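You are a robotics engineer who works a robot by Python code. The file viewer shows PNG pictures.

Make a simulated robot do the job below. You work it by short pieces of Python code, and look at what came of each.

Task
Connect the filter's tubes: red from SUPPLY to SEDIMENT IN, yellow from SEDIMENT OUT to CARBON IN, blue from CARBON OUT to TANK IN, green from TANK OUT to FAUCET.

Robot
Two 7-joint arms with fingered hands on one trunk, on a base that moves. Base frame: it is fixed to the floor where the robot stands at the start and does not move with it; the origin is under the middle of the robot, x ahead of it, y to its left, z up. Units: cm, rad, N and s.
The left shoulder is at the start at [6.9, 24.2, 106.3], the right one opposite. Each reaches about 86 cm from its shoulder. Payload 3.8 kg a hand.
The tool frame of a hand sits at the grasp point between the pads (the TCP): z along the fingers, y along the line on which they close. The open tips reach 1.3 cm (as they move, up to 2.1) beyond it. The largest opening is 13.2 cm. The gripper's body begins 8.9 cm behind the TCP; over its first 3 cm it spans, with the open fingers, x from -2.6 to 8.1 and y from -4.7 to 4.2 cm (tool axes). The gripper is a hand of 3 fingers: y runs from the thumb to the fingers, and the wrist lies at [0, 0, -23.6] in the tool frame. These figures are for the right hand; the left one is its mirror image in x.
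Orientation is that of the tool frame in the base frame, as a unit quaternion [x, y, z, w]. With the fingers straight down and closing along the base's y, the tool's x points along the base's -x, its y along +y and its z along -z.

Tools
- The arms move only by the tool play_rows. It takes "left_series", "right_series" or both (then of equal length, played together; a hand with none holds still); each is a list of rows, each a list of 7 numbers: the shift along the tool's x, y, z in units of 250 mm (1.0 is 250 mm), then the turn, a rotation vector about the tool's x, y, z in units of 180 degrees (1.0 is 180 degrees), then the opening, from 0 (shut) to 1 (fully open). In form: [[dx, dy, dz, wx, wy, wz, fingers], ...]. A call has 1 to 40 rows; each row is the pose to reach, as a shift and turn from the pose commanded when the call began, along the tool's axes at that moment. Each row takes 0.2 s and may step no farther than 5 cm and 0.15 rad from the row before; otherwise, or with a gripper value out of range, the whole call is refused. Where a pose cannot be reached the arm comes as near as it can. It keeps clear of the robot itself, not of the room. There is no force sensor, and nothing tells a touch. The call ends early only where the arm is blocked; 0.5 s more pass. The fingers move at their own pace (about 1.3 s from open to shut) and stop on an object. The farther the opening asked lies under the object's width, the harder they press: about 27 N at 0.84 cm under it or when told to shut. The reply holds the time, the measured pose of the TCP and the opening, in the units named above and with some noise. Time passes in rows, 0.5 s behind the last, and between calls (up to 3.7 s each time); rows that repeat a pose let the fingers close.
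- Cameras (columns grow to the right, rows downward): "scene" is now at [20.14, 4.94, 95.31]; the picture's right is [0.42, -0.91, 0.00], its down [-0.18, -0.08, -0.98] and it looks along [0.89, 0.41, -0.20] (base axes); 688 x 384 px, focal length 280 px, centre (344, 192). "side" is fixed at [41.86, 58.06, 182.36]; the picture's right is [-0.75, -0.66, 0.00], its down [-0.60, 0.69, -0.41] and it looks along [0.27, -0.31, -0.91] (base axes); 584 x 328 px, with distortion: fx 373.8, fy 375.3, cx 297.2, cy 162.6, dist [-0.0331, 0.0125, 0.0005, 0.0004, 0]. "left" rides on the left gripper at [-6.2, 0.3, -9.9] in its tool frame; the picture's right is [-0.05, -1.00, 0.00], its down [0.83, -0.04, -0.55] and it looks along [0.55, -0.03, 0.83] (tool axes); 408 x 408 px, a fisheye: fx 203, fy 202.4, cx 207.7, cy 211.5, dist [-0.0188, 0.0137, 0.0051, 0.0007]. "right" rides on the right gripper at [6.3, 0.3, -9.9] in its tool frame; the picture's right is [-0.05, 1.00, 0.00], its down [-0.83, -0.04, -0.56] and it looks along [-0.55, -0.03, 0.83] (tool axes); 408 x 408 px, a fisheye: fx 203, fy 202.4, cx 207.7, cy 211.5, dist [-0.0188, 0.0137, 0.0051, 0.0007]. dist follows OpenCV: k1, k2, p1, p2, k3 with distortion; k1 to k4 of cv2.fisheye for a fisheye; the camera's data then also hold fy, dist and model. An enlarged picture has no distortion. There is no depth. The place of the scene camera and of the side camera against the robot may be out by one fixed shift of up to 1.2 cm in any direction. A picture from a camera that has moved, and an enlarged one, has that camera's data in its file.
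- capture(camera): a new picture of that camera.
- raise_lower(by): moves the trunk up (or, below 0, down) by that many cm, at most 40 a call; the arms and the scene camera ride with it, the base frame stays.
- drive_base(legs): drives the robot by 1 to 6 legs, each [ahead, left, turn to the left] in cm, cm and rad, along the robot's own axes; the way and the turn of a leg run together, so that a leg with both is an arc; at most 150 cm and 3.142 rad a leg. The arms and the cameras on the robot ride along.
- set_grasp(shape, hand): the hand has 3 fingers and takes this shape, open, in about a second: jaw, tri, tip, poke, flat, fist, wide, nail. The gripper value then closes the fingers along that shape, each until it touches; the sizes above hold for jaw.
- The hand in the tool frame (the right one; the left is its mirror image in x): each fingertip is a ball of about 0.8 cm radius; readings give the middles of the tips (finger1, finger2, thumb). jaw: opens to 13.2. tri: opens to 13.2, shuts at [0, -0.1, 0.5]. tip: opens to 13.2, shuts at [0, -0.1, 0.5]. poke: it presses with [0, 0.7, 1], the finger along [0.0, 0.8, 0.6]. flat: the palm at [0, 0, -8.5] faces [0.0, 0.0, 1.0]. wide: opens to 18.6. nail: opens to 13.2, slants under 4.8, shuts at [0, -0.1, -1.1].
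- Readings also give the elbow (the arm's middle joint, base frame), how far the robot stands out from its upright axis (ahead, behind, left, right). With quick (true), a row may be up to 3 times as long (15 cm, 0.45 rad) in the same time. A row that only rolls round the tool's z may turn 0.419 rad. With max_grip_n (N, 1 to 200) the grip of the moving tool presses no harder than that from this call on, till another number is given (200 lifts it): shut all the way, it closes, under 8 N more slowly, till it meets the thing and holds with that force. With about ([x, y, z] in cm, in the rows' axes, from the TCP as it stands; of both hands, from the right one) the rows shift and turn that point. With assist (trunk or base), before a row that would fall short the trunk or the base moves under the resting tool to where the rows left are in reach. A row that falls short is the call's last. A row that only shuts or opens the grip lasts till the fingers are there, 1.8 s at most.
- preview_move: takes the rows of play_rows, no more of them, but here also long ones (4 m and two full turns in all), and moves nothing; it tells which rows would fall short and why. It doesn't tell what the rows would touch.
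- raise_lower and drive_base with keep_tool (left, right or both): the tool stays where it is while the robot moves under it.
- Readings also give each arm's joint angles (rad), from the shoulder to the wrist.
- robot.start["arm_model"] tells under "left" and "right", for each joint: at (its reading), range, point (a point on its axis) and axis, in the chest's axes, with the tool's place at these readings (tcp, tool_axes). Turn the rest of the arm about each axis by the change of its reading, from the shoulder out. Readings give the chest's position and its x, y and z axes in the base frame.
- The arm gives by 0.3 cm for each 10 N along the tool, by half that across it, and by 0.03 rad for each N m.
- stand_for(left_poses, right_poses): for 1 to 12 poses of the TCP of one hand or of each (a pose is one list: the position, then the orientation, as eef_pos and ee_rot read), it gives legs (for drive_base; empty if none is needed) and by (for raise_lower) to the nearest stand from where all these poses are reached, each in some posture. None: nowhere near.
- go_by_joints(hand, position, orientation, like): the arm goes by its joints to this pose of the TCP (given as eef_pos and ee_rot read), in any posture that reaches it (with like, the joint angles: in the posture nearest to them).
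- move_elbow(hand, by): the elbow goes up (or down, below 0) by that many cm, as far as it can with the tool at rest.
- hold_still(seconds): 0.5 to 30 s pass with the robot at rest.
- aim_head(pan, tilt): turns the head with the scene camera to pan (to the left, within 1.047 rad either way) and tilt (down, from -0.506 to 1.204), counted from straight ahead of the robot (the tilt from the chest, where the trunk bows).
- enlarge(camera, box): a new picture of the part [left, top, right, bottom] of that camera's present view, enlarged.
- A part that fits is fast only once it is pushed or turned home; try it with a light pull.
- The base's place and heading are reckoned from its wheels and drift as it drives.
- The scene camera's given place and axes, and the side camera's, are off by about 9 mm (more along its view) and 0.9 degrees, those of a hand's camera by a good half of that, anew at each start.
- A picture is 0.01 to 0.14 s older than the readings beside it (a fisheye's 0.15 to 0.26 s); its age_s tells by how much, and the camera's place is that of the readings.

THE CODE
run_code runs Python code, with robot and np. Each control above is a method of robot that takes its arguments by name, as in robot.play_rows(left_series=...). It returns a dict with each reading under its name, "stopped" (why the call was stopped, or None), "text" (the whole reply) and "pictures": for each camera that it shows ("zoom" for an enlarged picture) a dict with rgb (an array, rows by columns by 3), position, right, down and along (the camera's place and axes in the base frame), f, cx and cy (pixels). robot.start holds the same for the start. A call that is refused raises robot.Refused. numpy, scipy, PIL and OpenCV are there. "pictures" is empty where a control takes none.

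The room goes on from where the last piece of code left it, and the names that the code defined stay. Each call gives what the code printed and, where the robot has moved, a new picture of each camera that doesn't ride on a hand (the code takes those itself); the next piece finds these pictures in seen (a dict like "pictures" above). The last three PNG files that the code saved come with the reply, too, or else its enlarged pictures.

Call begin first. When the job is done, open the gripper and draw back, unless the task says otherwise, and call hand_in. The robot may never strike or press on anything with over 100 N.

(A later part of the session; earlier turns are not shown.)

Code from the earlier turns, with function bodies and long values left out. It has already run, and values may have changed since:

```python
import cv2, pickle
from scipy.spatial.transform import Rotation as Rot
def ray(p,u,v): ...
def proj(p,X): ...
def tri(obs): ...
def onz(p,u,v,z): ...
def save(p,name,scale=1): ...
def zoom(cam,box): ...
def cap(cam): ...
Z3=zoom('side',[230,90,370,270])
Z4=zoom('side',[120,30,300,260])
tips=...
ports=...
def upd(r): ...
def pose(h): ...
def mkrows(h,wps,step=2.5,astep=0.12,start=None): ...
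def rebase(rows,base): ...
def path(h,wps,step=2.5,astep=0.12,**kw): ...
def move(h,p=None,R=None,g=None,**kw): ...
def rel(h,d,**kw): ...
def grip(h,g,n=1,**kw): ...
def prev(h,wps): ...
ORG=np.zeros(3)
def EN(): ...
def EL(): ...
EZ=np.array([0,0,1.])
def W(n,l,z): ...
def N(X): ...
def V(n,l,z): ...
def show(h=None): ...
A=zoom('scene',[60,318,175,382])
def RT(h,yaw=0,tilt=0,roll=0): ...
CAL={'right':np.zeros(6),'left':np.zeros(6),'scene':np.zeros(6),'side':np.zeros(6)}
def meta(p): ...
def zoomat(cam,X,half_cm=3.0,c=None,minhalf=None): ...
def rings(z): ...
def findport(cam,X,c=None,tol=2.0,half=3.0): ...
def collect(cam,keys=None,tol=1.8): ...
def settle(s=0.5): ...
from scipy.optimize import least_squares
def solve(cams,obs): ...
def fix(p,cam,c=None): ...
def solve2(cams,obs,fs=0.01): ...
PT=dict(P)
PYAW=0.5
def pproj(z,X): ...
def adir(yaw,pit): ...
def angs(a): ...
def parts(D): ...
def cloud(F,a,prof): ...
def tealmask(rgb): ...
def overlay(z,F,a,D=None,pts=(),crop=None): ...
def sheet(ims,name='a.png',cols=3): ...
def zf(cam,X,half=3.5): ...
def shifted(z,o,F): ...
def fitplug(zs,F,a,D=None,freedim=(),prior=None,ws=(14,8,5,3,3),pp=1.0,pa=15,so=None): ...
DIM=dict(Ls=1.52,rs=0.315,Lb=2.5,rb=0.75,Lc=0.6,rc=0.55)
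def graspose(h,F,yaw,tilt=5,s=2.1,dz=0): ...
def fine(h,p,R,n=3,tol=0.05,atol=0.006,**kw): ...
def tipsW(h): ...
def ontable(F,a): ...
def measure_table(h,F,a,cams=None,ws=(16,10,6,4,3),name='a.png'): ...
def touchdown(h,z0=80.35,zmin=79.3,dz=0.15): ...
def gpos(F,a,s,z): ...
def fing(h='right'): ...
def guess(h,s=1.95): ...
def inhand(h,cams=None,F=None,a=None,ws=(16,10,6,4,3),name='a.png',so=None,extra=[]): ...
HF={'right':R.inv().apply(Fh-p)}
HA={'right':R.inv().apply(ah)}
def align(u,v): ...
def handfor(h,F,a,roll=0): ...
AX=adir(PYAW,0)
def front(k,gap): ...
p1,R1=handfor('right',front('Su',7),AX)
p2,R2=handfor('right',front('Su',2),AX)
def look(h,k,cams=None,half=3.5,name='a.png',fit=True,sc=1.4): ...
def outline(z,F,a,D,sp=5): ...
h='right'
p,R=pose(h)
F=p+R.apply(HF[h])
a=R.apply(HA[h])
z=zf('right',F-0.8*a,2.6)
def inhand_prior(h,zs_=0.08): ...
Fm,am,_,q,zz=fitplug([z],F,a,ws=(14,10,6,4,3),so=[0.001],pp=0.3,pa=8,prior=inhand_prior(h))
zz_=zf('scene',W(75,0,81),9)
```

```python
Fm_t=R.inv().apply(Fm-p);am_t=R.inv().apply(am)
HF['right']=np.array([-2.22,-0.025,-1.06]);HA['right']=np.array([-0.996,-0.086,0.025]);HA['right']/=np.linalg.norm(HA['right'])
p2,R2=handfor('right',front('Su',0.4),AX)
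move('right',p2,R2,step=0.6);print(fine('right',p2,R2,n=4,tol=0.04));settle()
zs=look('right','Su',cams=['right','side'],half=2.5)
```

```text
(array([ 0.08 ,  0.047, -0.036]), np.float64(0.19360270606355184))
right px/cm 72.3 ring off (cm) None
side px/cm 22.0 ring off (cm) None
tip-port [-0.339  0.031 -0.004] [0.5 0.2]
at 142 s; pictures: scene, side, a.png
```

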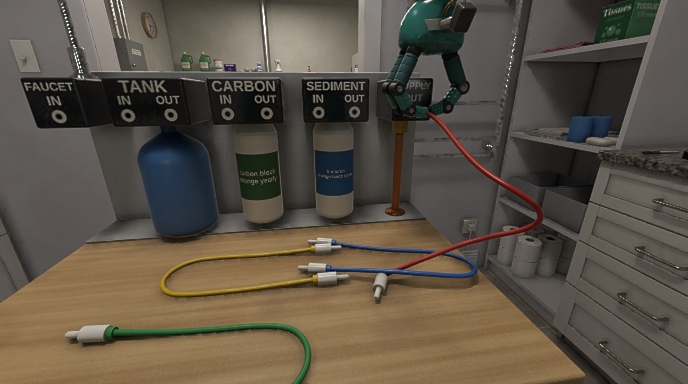

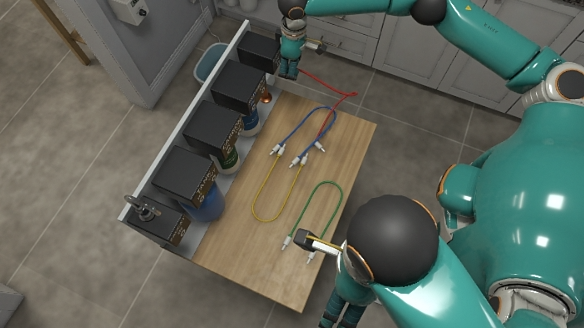

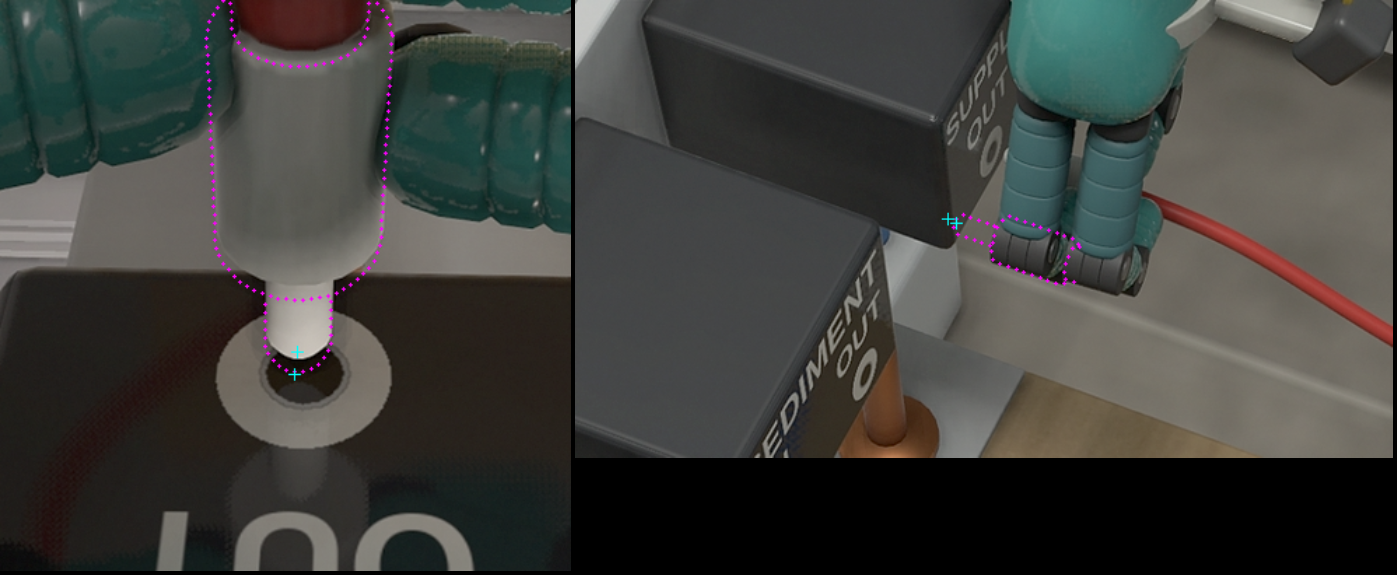

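```python
def camtool(h):
    c=cap(h);p,R=pose(h);M=Rot.from_matrix(np.array([c['right'],c['down'],c['along']]).T)
    return R.inv().apply(c['position']-p),(R.inv()*M).as_rotvec()
print(camtool('right'));settle();print(camtool('right'),N(pose('right')[0]));settle();print(camtool('right'),N(pose('right')[0]))
def push(h,total,dz=0.25,maxlag=0.3,d=None):
    d=AX if d is None else d
    p0=pose(h)[0];cmd=0
    while cmd<total-1e-6:
        st=min(dz,total-cmd);r=rel(h,st*d);cmd+=st;mv=pose(h)[0]-p0;lag=cmd-mv@d
        print('cmd %.2f moved'%cmd,N(mv),'lag %.2f'%lag,r[h+'_finger_gap'])
        if lag>maxlag or r.get('stopped'): break
    return lag
rel('right',V(0,0.06,0.05))
lag=push('right',1.0)
zs=look('right','Su',cams=['right'],half=2.5)
```

```text
(array([ 6.419,  0.349, -9.926]), array([-0.451, -0.475,  1.57 ]))
(array([ 6.42 ,  0.349, -9.916]), array([-0.451, -0.475,  1.57 ])) [ 84.719 -13.423  99.39 ]
(array([ 6.42 ,  0.349, -9.916]), array([-0.451, -0.475,  1.57 ])) [ 84.719 -13.423  99.39 ]
cmd 0.25 moved [ 0.25   0.025 -0.02 ] lag 0.00 0.7
cmd 0.50 moved [ 0.601 -0.024 -0.18 ] lag -0.10 0.7
cmd 0.75 moved [ 0.909 -0.112 -0.02 ] lag -0.16 0.7
cmd 1.00 moved [ 0.89  -0.106 -0.02 ] lag 0.11 0.71
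right px/cm 73.5 ring off (cm) None
tip-port [0.522 0.102 0.149] [0.7 0.1]
at 146 s; pictures: scene, side, a.png
```

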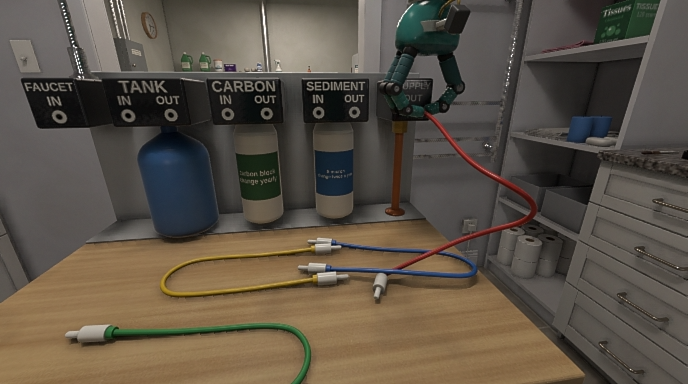

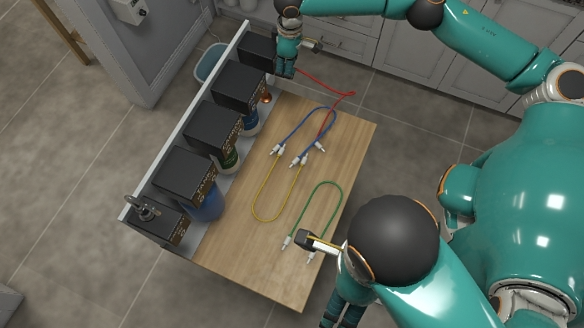

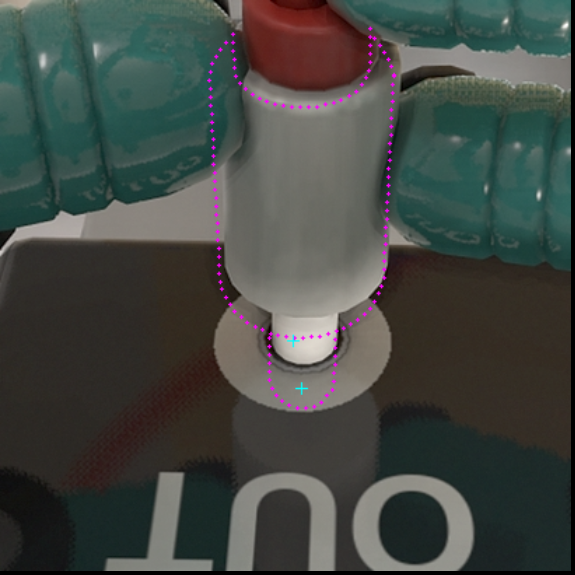

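```python
lag=push('right',1.2,dz=0.3,maxlag=0.35)
zs=look('right','Su',cams=['right','side'],half=2.8)
```

```text
cmd 0.30 moved [0.254 0.139 0.   ] lag 0.04 0.65
cmd 0.60 moved [ 0.474  0.038 -0.06 ] lag 0.13 0.64
cmd 0.90 moved [ 0.639 -0.036 -0.09 ] lag 0.26 0.64
cmd 1.20 moved [ 0.632  0.008 -0.11 ] lag 0.57 0.64
right px/cm 66.2 ring off (cm) None
side px/cm 22.0 ring off (cm) None
tip-port [1.158 0.117 0.024] [ 0.8 -0.2]
at 149 s; pictures: scene, side, a.png
```

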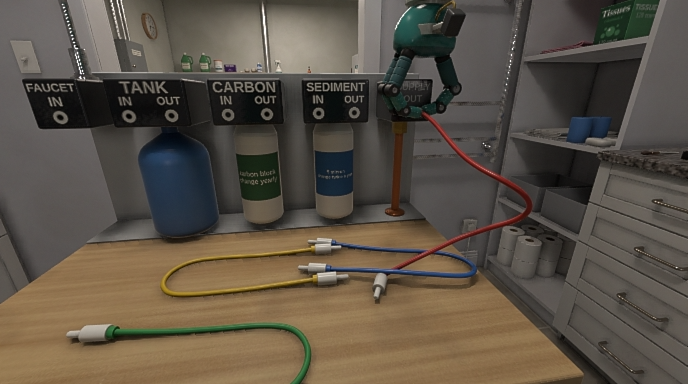

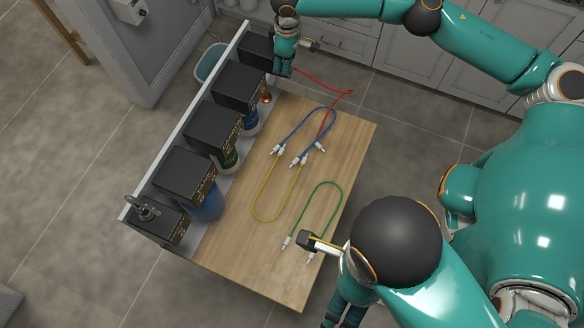

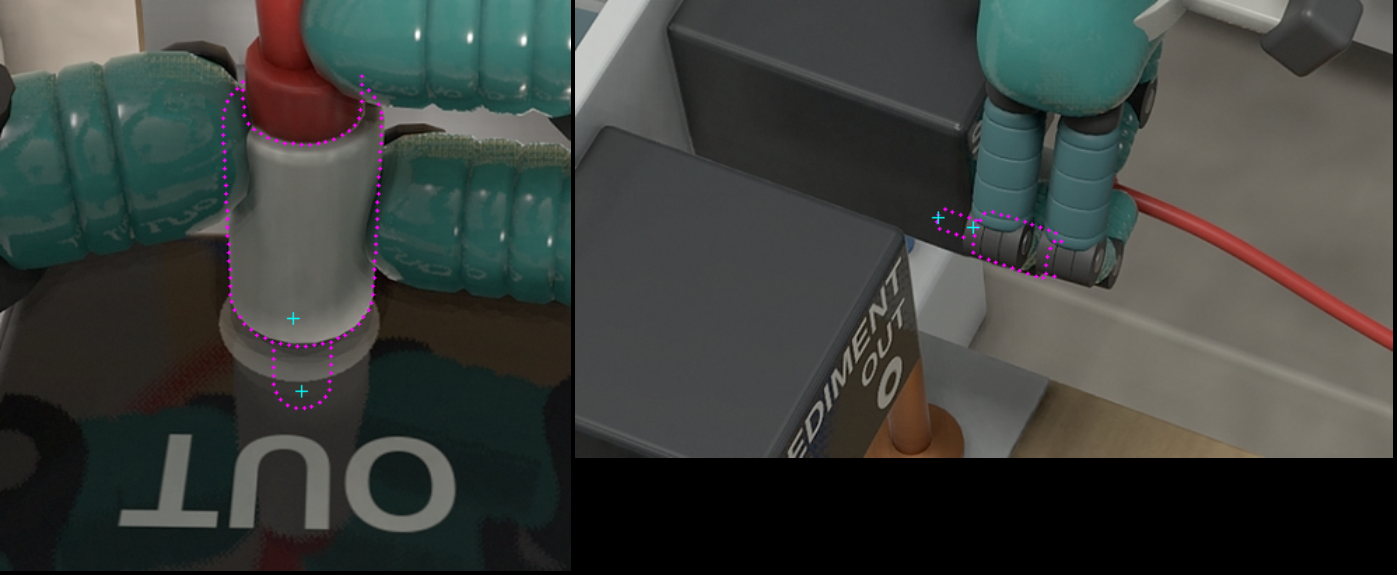

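```python
rel('right',-0.45*AX);settle();show('right');fing()
z1=zf('right',PT['Su']-0.5*AX,1.5);z2=zf('scene',PT['Su']+V(-1,0,1),3);z3=zf('right',PT['Su']+V(0,3,2),5)
g=lambda im:(255*(im/255.)**0.7).astype(np.uint8)
sheet([cv2.resize(g(overlay(z,None,None)),None,fx=1.3,fy=1.3) for z in (z1,z3,z2)],cols=2)
```

```text
right nlz [ 86.183 -13.344  99.42 ] x [-0.995 -0.1   -0.027] z [ 0.026  0.003 -1.   ] gap 0.64 q [1.864, 0.672, -1.403, 0.726, 1.719, -1.587, -1.213] elb [ 57.683 -24.004 121.45 ]
[[1.22, 0.85, -1.13], [-1.14, 1.2, -1.0], [-0.06, -1.35, -1.35]] 0.64
at 150 s; pictures: scene, side, a.png
```

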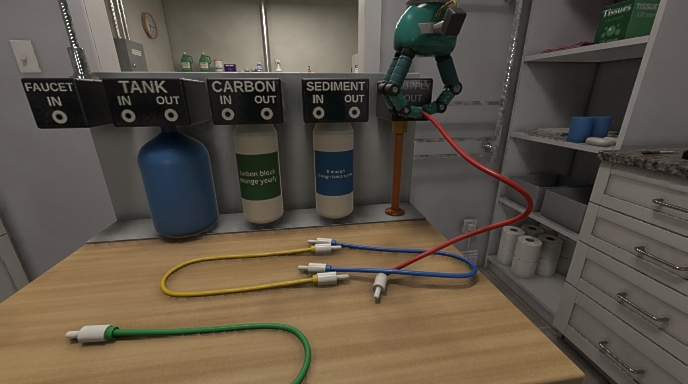

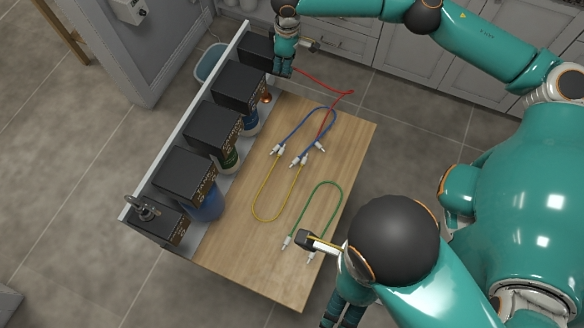

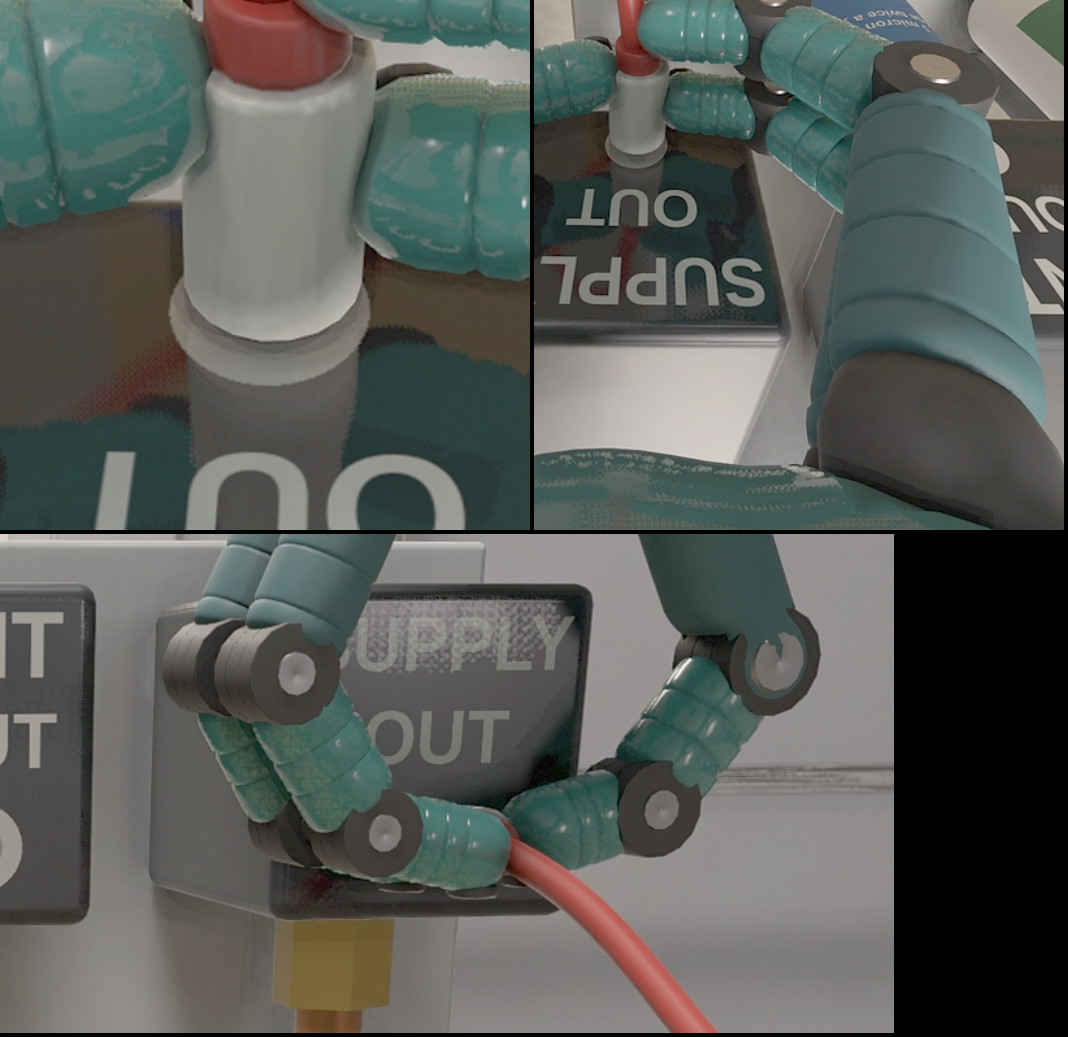

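```python
grip('right',0.0,n=3,max_grip_n=3);fing()
ims=[overlay(zf('right',PT['Su']-1.2*AX,2.4),None,None)]
p0=pose('right')[0]
for i in range(2):
    rel('right',-0.3*AX);settle();print(N(pose('right')[0]-p0));fing()
    ims.append(overlay(zf('right',PT['Su']-1.2*AX,2.4),None,None))
sheet([cv2.resize(i_,None,fx=1.2,fy=1.2) for i_ in ims])
```

```text
[[1.16, 1.07, -1.0], [-1.14, 1.2, -1.0], [-0.02, -1.44, -1.21]] 0.68
[ 0.136 -0.033  0.01 ]
[[1.16, 1.07, -1.0], [-1.28, 1.29, -1.03], [-0.02, -1.44, -1.21]] 0.67
[-0.103 -0.125 -0.08 ]
[[1.16, 1.07, -1.0], [-1.17, 1.15, -0.99], [-0.05, -1.4, -1.16]] 0.67
at 153 s; pictures: scene, side, a.png
```

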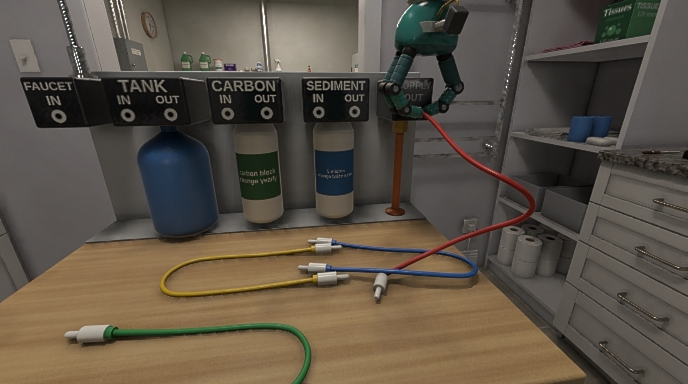

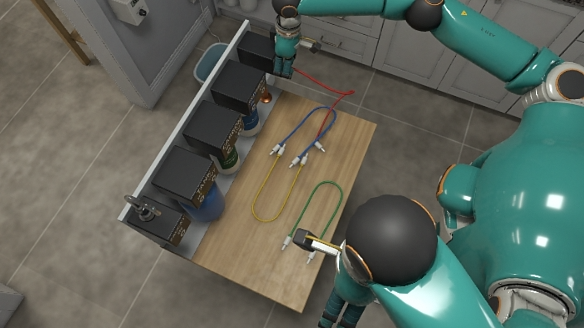

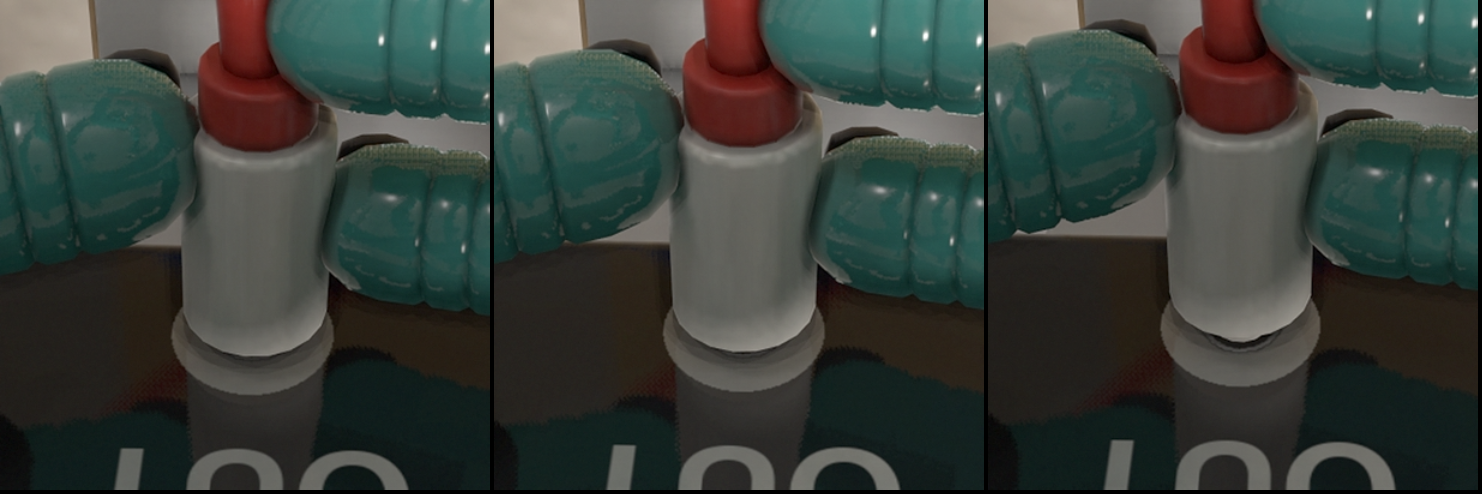

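```python
ims=[ims[-1]]
for i in range(2):
    rel('right',-0.2*AX);settle();print(N(pose('right')[0]-p0));fing()
    ims.append(overlay(zf('right',PT['Su']-1.2*AX,2.4),None,None))
sheet([cv2.resize(i_,None,fx=1.2,fy=1.2) for i_ in ims])
```

```text
[-0.475  0.026 -0.08 ]
[[1.16, 1.07, -1.0], [-1.17, 1.15, -0.99], [-0.03, -1.47, -1.08]] 0.69
[-0.846 -0.15  -0.01 ]
[[1.16, 1.07, -1.0], [-1.17, 1.15, -0.99], [-0.03, -1.47, -1.08]] 0.69
at 155 s; pictures: scene, side, a.png
```

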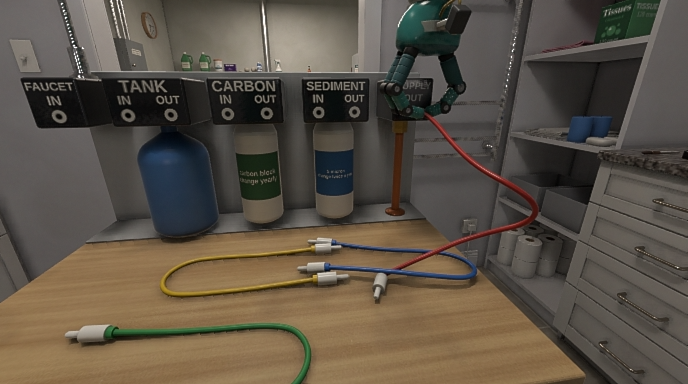

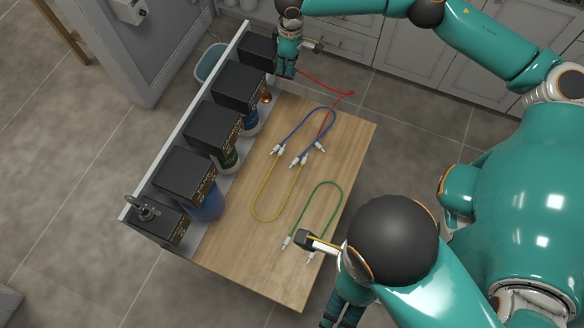

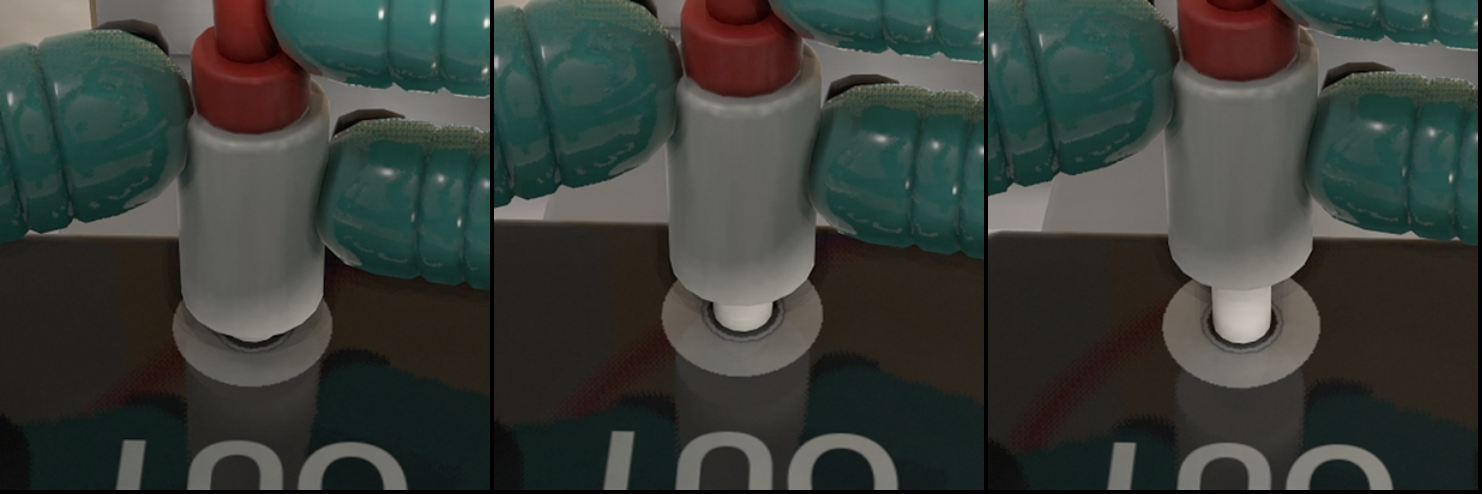

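```python
def gray(z): return cv2.GaussianBlur(cv2.cvtColor(np.asarray(z['rgb']).astype(np.uint8),cv2.COLOR_RGB2GRAY).astype(np.float32),(0,0),1.2)
def shift(g0,g1,box,m=45):
    x0,y0,x1,y1=box;t=g0[y0:y1,x0:x1];X0,Y0=max(0,x0-m),max(0,y0-m)
    c=cv2.matchTemplate(g1[Y0:y1+m,X0:x1+m],t,cv2.TM_CCOEFF_NORMED);j,i=np.unravel_index(c.argmax(),c.shape)
    def sub(a,b,c_): return 0.5*(a-c_)/(a-2*b+c_)
    dx=sub(*c[j,i-1:i+2]) if 0<i<c.shape[1]-1 else 0;dy=sub(*c[j-1:j+2,i]) if 0<j<c.shape[0]-1 else 0
    return np.array([i+dx+X0-x0,j+dy+Y0-y0])
grip('right',0.0,n=4,max_grip_n=27);fing()
cs=cap('side');u=proj(cs,pose('right')[0]+6*EZ);SB=[u[0]-40,u[1]-30,u[0]+58,u[1]+25]
ch=cap('right');u=proj(fix(ch,'right'),PT['Su']-1.3*AX);HB=[u[0]-34,u[1]-34,u[0]+34,u[1]+34]
s0=zoom('side',SB);h0=zoom('right',HB)
sheet([overlay(s0,None,None),overlay(h0,None,None)])
X=pose('right')[0]+6*EZ;print(pproj(s0,X),[pproj(s0,X+d)-pproj(s0,X) for d in (AX,EL(),EZ)])
```

```text
[[1.3, 0.87, -1.11], [-1.2, 1.29, -1.11], [0.08, -1.25, -1.14]] 0.56
[[240.583 182.776]] [array([[-21.115,  -7.196]]), array([[-9.494, 17.098]]), array([[ -0.736, -15.212]])]
at 157 s; pictures: scene, side, a.png
```

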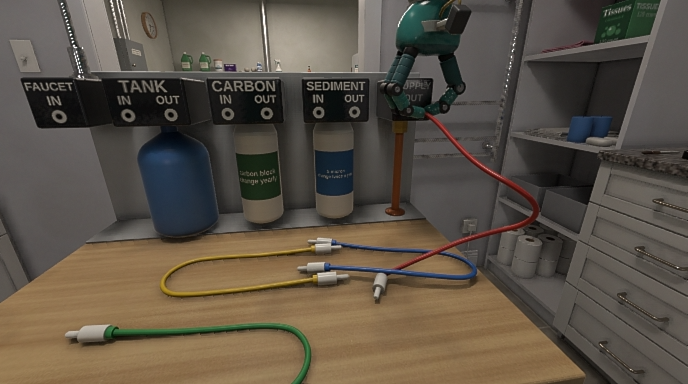

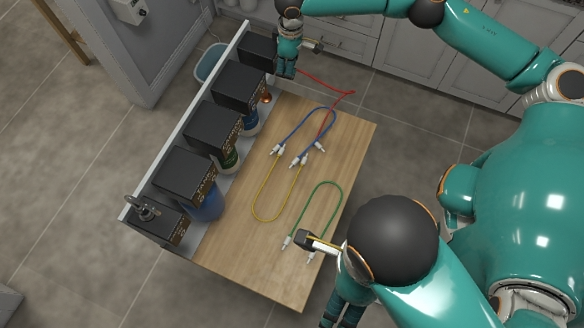

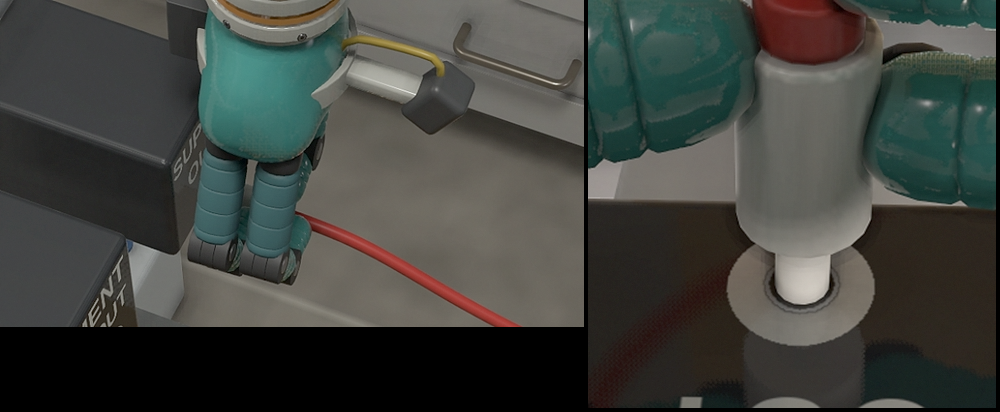

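```python
g0=gray(s0);dn=np.array([-21.115,-7.196])
def edges(z):
    g=gray(z)[:,205:225].mean(1);d=np.diff(g)
    pk=[i for i in range(200,len(d)-1) if abs(d[i])>2.2 and abs(d[i])>=abs(d[i-1]) and abs(d[i])>abs(d[i+1])]
    return [(i,int(d[i])) for i in pk]
ims=[];cmd=0;p0=pose('right')[0]
def stepn(d):
    global cmd
    rel('right',d*AX);cmd+=d
    s=shift(g0,gray(zoom('side',SB)),(205,165,300,265));hz=zoom('right',HB);ims.append(overlay(hz,None,None)[150:400,90:340])
    mv=s@dn/(dn@dn)
    print('cmd %.2f true %.2f lag %.2f across %.1f px | read %.2f'%(cmd,mv,cmd-mv,np.cross(np.r_[dn,0],np.r_[s,0])[2]/np.linalg.norm(dn),(pose('right')[0]-p0)@AX),edges(hz))
    return cmd-mv
for i in range(11):
    if stepn(0.15)>0.6: break
sheet(ims,cols=6)
```

```text
cmd 0.15 true 0.04 lag 0.11 across -0.2 px | read 0.05 [(256, 7), (266, 3), (292, -2), (301, -35), (306, 12), (309, -2), (312, 4), (343, -16), (396, 11)]
cmd 0.30 true 0.13 lag 0.17 across 0.2 px | read 0.27 [(255, 8), (265, 3), (286, -2), (294, -35), (299, 13), (305, 5), (336, -17), (389, 12), (404, -6)]
cmd 0.45 true 0.24 lag 0.21 across -0.0 px | read 0.29 [(255, 9), (265, 3), (280, -2), (288, -32), (293, 12), (299, 4), (330, -15), (384, 10), (398, -5)]
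cmd 0.60 true 0.52 lag 0.08 across 0.2 px | read 0.55 [(256, 9), (262, -2), (272, -33), (277, 11), (280, -3), (283, 3), (313, -14), (367, 12), (381, -6)]
cmd 0.75 true 0.63 lag 0.12 across 0.8 px | read 0.68 [(255, 8), (259, -3), (268, -31), (273, 11), (276, -3), (279, 3), (310, -13), (363, 12), (377, -6)]
cmd 0.90 true 0.74 lag 0.16 across 1.0 px | read 0.65 [(259, -27), (263, 10), (269, 3), (300, -13), (354, 11), (368, -4)]
cmd 1.05 true 0.82 lag 0.23 across 1.0 px | read 0.83 [(254, -25), (259, 5), (264, 3), (295, -11), (349, 10), (363, -4)]
cmd 1.20 true 0.84 lag 0.36 across 1.6 px | read 0.85 [(253, -27), (258, 6), (263, 4), (294, -11), (348, 11), (362, -4)]
cmd 1.35 true 0.89 lag 0.46 across 1.7 px | read 0.95 [(241, 2), (252, -34), (256, 6), (261, 5), (292, -12), (345, 12), (360, -5)]
cmd 1.50 true 1.19 lag 0.31 across 3.1 px | read 1.12 [(251, -24), (260, 6), (268, -10), (320, 12), (333, -6)]
cmd 1.65 true 1.31 lag 0.34 across 3.1 px | read 1.30 [(242, 2), (251, -25), (260, 5), (265, -9), (317, 12), (331, -6), (404, -6)]
at 166 s; pictures: scene, side, a.png
```

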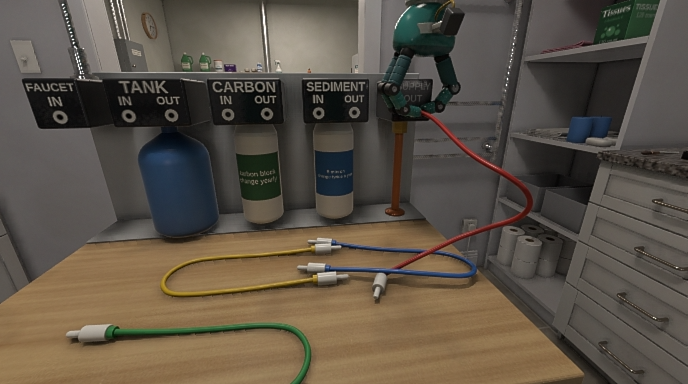

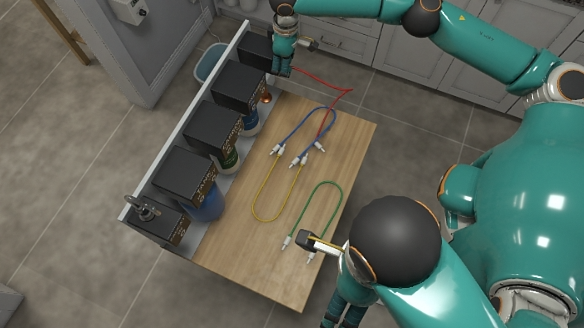

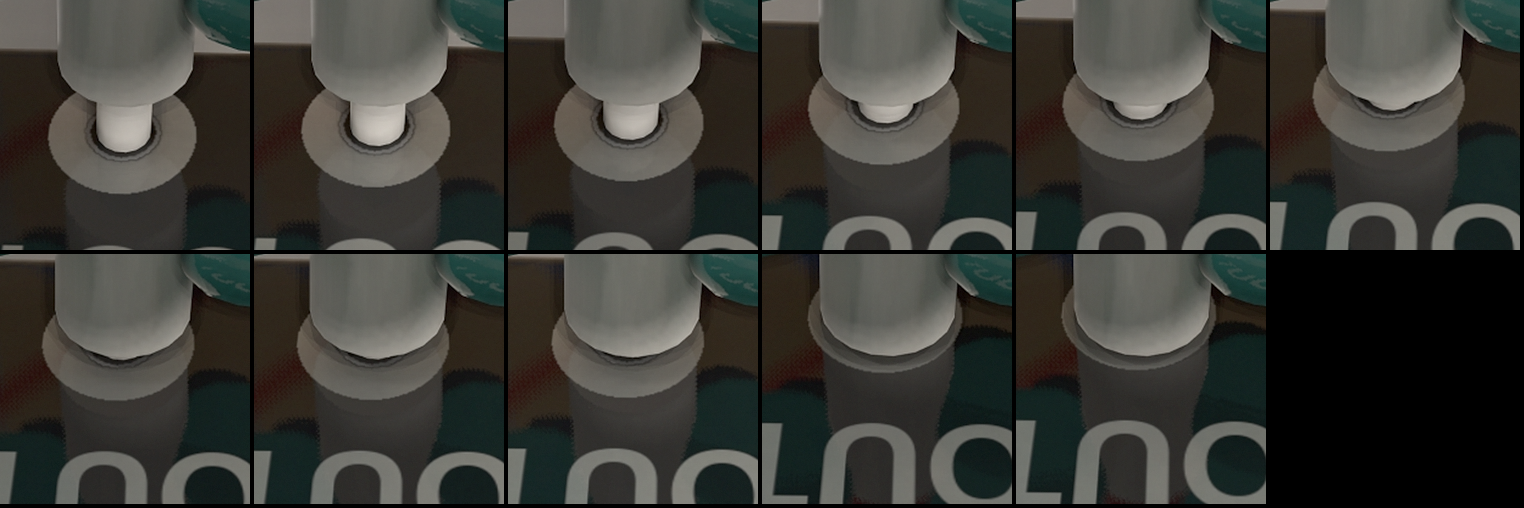

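```python
ims=[]
stepn(0.15);stepn(-0.4)
grip('right',0.0,n=3,max_grip_n=3);fing()
for i in range(4): stepn(-0.15)
sheet(ims,cols=6)
```

```text
cmd 1.80 true 1.34 lag 0.46 across 3.7 px | read 1.32 [(246, -3), (250, -12), (254, 3), (258, -8), (310, 12), (324, -6), (397, -5)]
cmd 1.40 true 1.30 lag 0.10 across 3.4 px | read 1.30 [(246, -3), (251, -11), (255, 2), (258, -8), (310, 12), (323, -6), (397, -3)]
[[1.32, 0.91, -0.86], [-1.17, 1.36, -1.03], [0.04, -1.23, -1.23]] 0.55
cmd 1.25 true 1.33 lag -0.08 across 3.7 px | read 1.32 [(240, -3), (244, -12), (248, 3), (253, -10), (304, 13), (318, -7), (391, -4)]
cmd 1.10 true 1.30 lag -0.20 across 4.4 px | read 1.29 [(241, -3), (247, -13), (251, 3), (256, -10), (307, 13), (320, -8)]
cmd 0.95 true 1.24 lag -0.29 across 4.0 px | read 1.26 [(242, -3), (247, -15), (251, 3), (257, -10), (307, 14), (321, -9)]
cmd 0.80 true 1.12 lag -0.32 across 3.8 px | read 1.19 [(237, 2), (252, -3), (257, -18), (261, 4), (268, -11), (319, 15), (332, -9)]
at 170 s; pictures: scene, side, a.png
```

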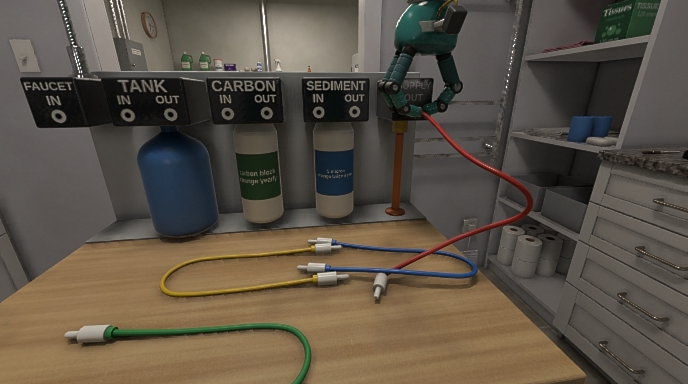

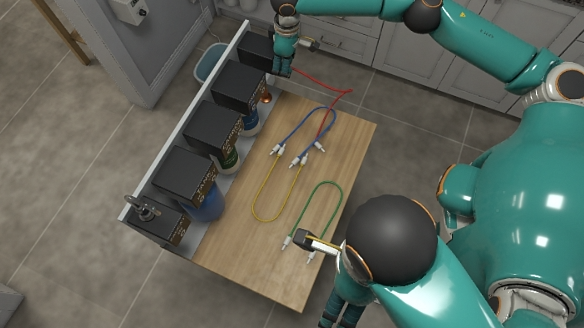

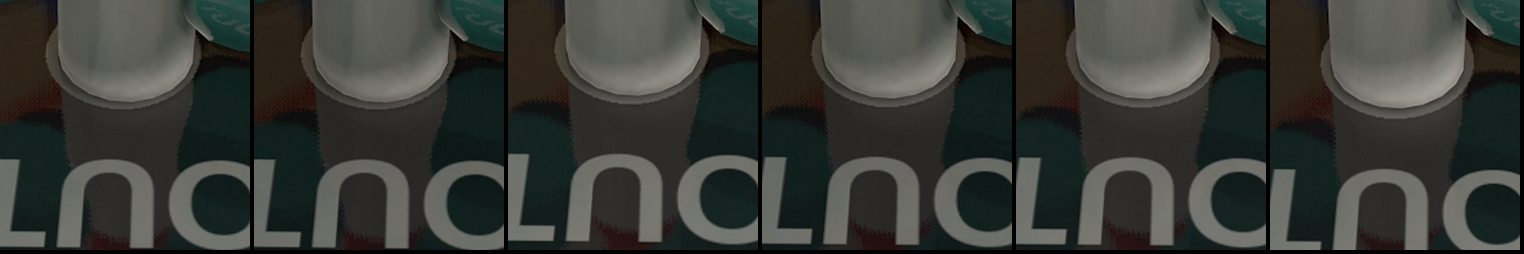

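```python
rel('right',0.2*AX)
grip('right',0.22,n=3);fing()
rel('right',V(-0.8,0,3),step=0.8)
rel('right',V(-6,0,3),step=1.5);settle()
z1=zf('right',PT['Su']-1*AX,3);z2=zf('scene',PT['Su']-1*AX,3)
z3=zf('scene',W(75,-3,82),10);z4=zoom('side',[260,85,370,185])
sheet([overlay(z,None,None) for z in (z1,z2,z3,z4)],cols=2)
```

```text
[[1.17, 2.22, -1.14], [-1.17, 2.22, -1.06], [-0.03, -2.38, -1.17]] 2.81
at 176 s; pictures: scene, side, a.png
```

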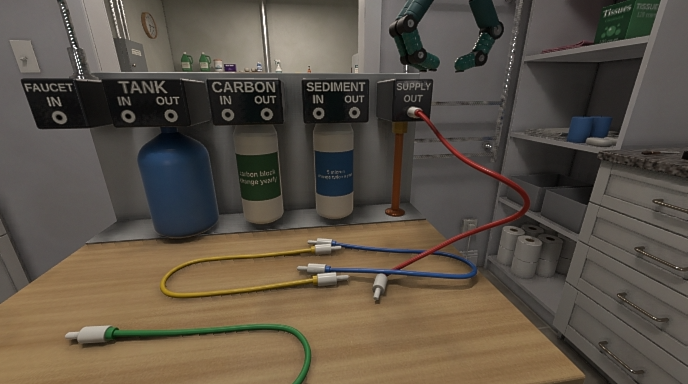

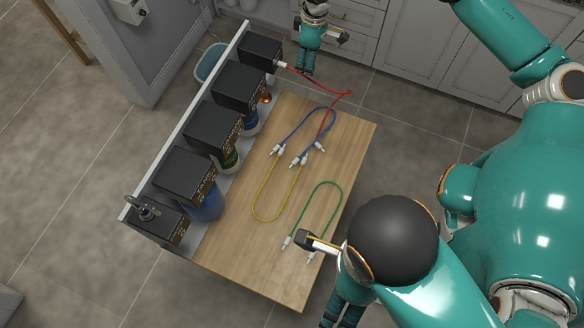

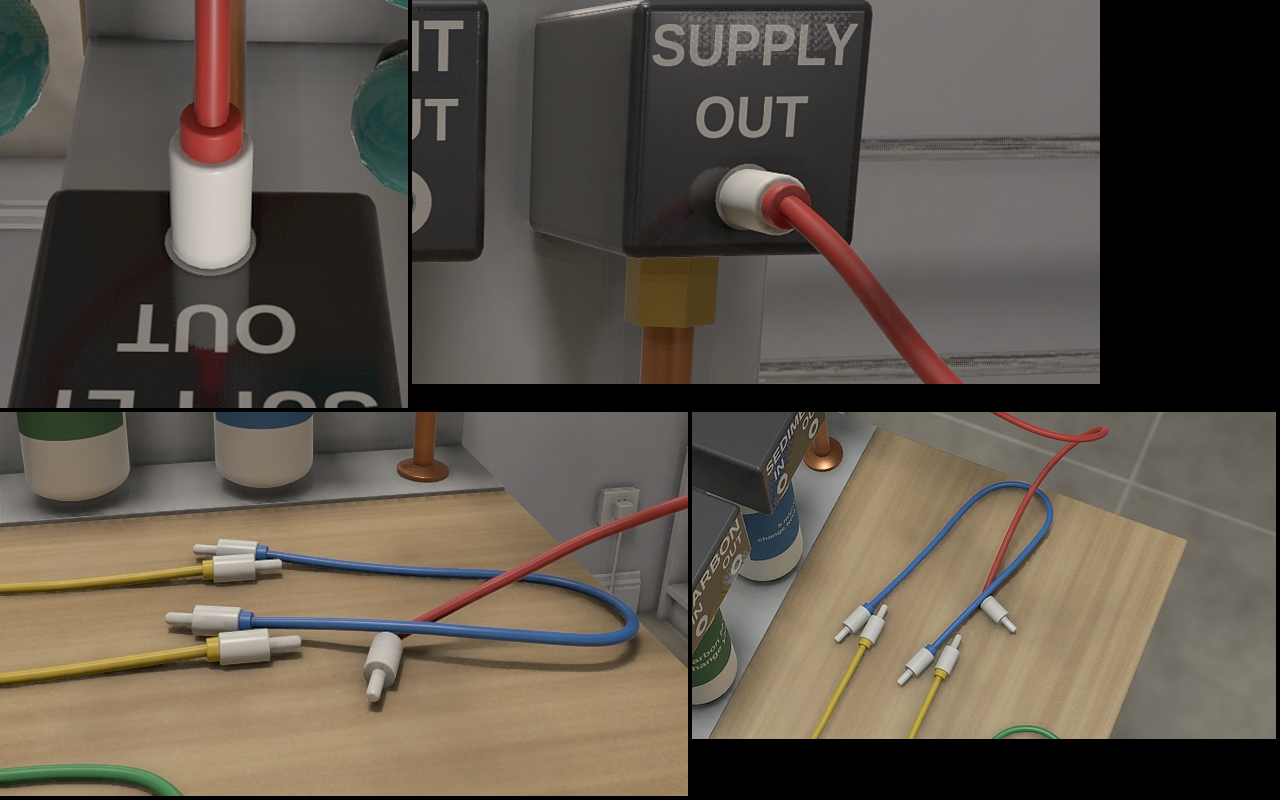

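```python
def projN(p,X):
    X=X-p['position'];c=np.c_[X@p['right'],X@p['down'],X@p['along']];fx=p['f'];fy=p.get('fy',fx);m=p.get('model')
    if m=='fisheye':
        r=np.hypot(c[:,0],c[:,1]);th=np.arctan2(r,c[:,2]);k=p['dist']
        xy=c[:,:2]*(th*(1+k[0]*th**2+k[1]*th**4+k[2]*th**6+k[3]*th**8)/np.maximum(r,1e-9))[:,None]
    else:
        xy=c[:,:2]/np.maximum(c[:,2:],1e-3)
        if m=='radial':
            k=p['dist'];r2=(xy**2).sum(1);xy=xy*(1+k[0]*r2+k[1]*r2*r2)[:,None]
    return xy*[fx,fy]+[p['cx'],p['cy']]
def ortho(p,z=80.5,n=(54,94),l=(-24,44),s=13):
    nn=np.arange(n[1],n[0],-1/s);ll=np.arange(l[1],l[0],-1/s);L_,N_=np.meshgrid(ll,nn)
    X=ORG+N_.reshape(-1,1)*EN()+L_.reshape(-1,1)*EL()+z*EZ
    u=projN(p,X).astype(np.float32).reshape(len(nn),len(ll),2)
    im=cv2.remap(np.asarray(p['rgb']).astype(np.uint8),u[...,0],u[...,1],cv2.INTER_CUBIC)
    for v in range(int(np.ceil(n[0]/5))*5,n[1],5):
        y=int((n[1]-v)*s);cv2.putText(im,str(v),(2,y+4),0,0.4,(0,255,255),1)
        for w in range(int(np.ceil(l[0]/5))*5,l[1],5): cv2.drawMarker(im,(int((l[1]-w)*s),y),(0,255,255),cv2.MARKER_CROSS,4,1)
    for w in range(int(np.ceil(l[0]/5))*5,l[1],5): cv2.putText(im,str(w),(int((l[1]-w)*s)-8,im.shape[0]-3),0,0.4,(0,255,255),1)
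    return im
# side camera from the ports and from the plug tips as they lay at the start
sp=[(Z4,b[0]/2,b[1]/2,PT[k]) for k,(a_,b) in ports.items()]
sc0=fix(meta(A)|dict(f=280.3,cx=344.,cy=192.),'scene')
for k,uv in dict(g1=(84,348),g2=(148,289),r1=(411,308),r2=(490,338),y1=(397,260),y2=(390,230),b1=(298,243),b2=(297,225)).items():
    sp.append((Z3,tips[k][1][0]/2,tips[k][1][1]/2,onz(sc0,*uv,80.75)))
f=lambda c:np.r_[np.concatenate([pproj(fix(z,'side',np.r_[c,0]),X)[0]-[u,v] for z,u,v,X in sp]),c[:3]/3,c[3:]/0.05]
s=least_squares(f,np.zeros(6));CAL['side']=np.r_[s.x,0];print(s.x,np.round(s.fun,1))
upd(robot.aim_head(pan=0,tilt=0.45));settle()
def tmap(name='a.png'):
    sheet([ortho(fix(zoom('side',[170,70,400,325]),'side')),ortho(fix(cap('scene'),'scene'))],name,cols=1)
tmap()
```

```text
[-0.481  1.399 -1.006 -0.008 -0.005 -0.015] [-0.3 -0.2 -0.1  0.1 -0.3  0.1  0.4 -0.2 -0.1  0.   0.1 -0.1  0.2  0.6  0.2  0.3 -0.9  0.7  1.2  0.2  0.6 -0.6 -0.7 -0.7 -0.1  0.8 -0.8 -0.2  0.6
  0.2  0.1 -1.  -0.2  0.5 -0.3 -0.2 -0.1 -0.3]
at 177 s; pictures: scene, side, a.png
```

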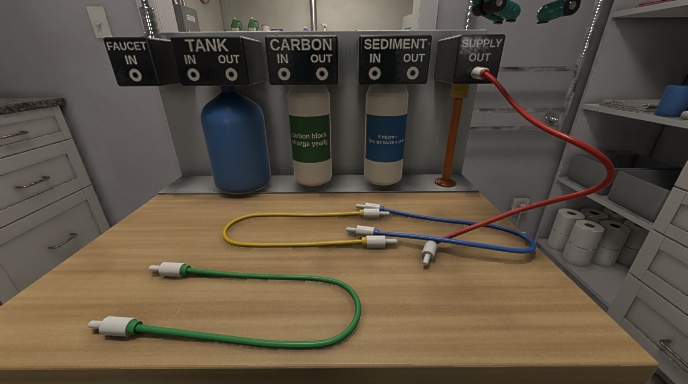

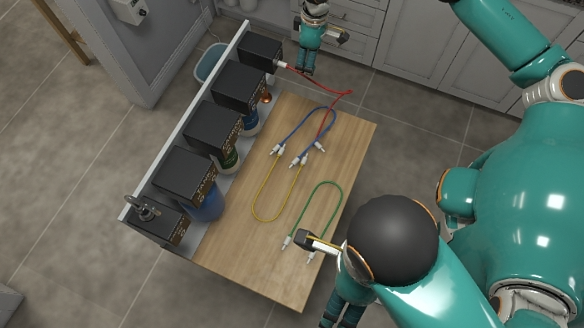

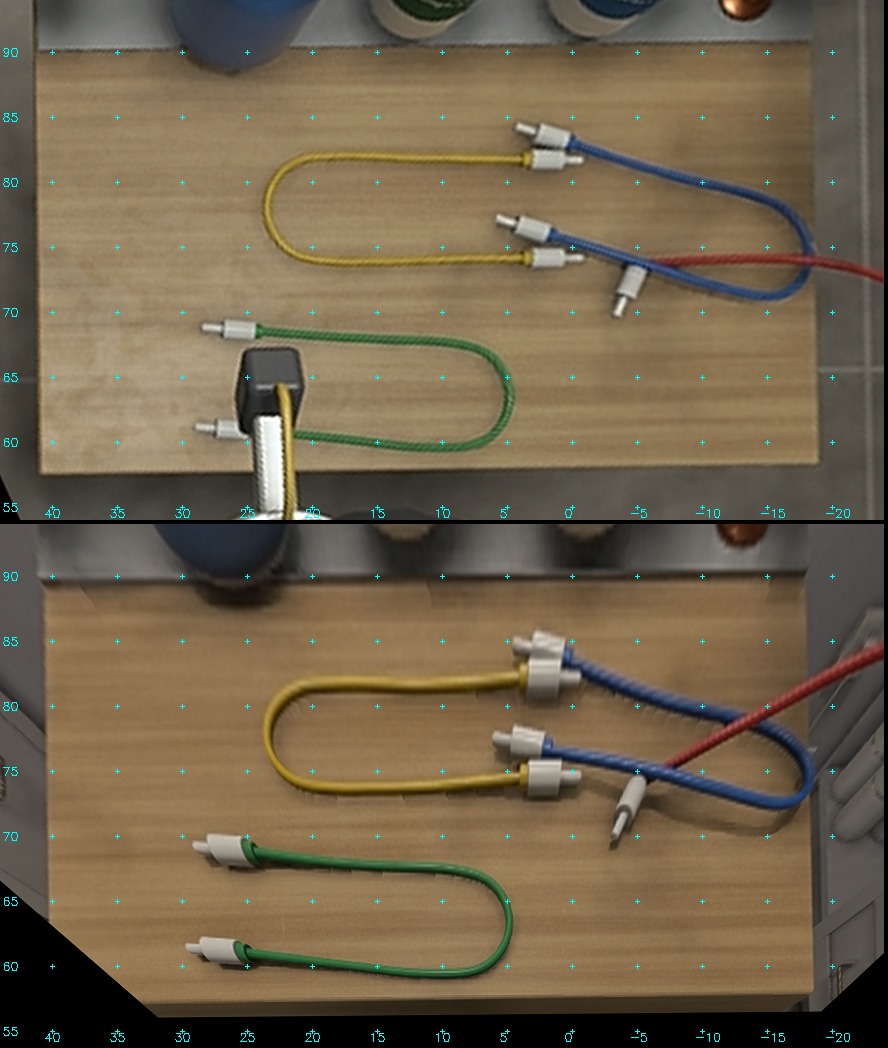

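```python
Ry=RT('right',0,0)
wp=[(W(70,-2,104),Ry),(W(76,20,90),Ry),(W(78,23.4,83),Ry),(W(78,23.4,80),Ry),(W(78,32.5,80),Ry)]
print(prev('right',wp))
path('right',wp[:3]);settle();show('right')
z=zf('right',W(78,23.4,80.3),6)
sheet([overlay(z,None,None,pts=[W(78,23.4,80.3)]),overlay(zf('scene',W(78,23.4,80.3),6),None,None,pts=[W(78,23.4,80.3)])])
```

```text
right hand would fall short: row 6, 7, 8, 9, 10, 11 (row 6: the arm is stretched; short by 0.8 cm and 0.0 rad; no clear posture reaches the last pose from here; it does with the base 14.1 cm ahead and 14.1 to the left; with assist the robot looks for a place from which the rows are in reach)
right fingertips at the last pose, as now bent (base frame): [[62.6, 56.4, 81.1], [64.9, 57.2, 81.1], [65.1, 52.4, 81.2]]
right nlz [75.69  19.396 90.64 ] x [-1.     0.004 -0.002] z [ 0.002 -0.002 -1.   ] gap 2.81 q [1.951, -0.194, -1.506, 0.133, 1.806, -1.503, -0.85] elb [ 51.606   2.278 115.63 ]
at 182 s; pictures: scene, side, a.png
```

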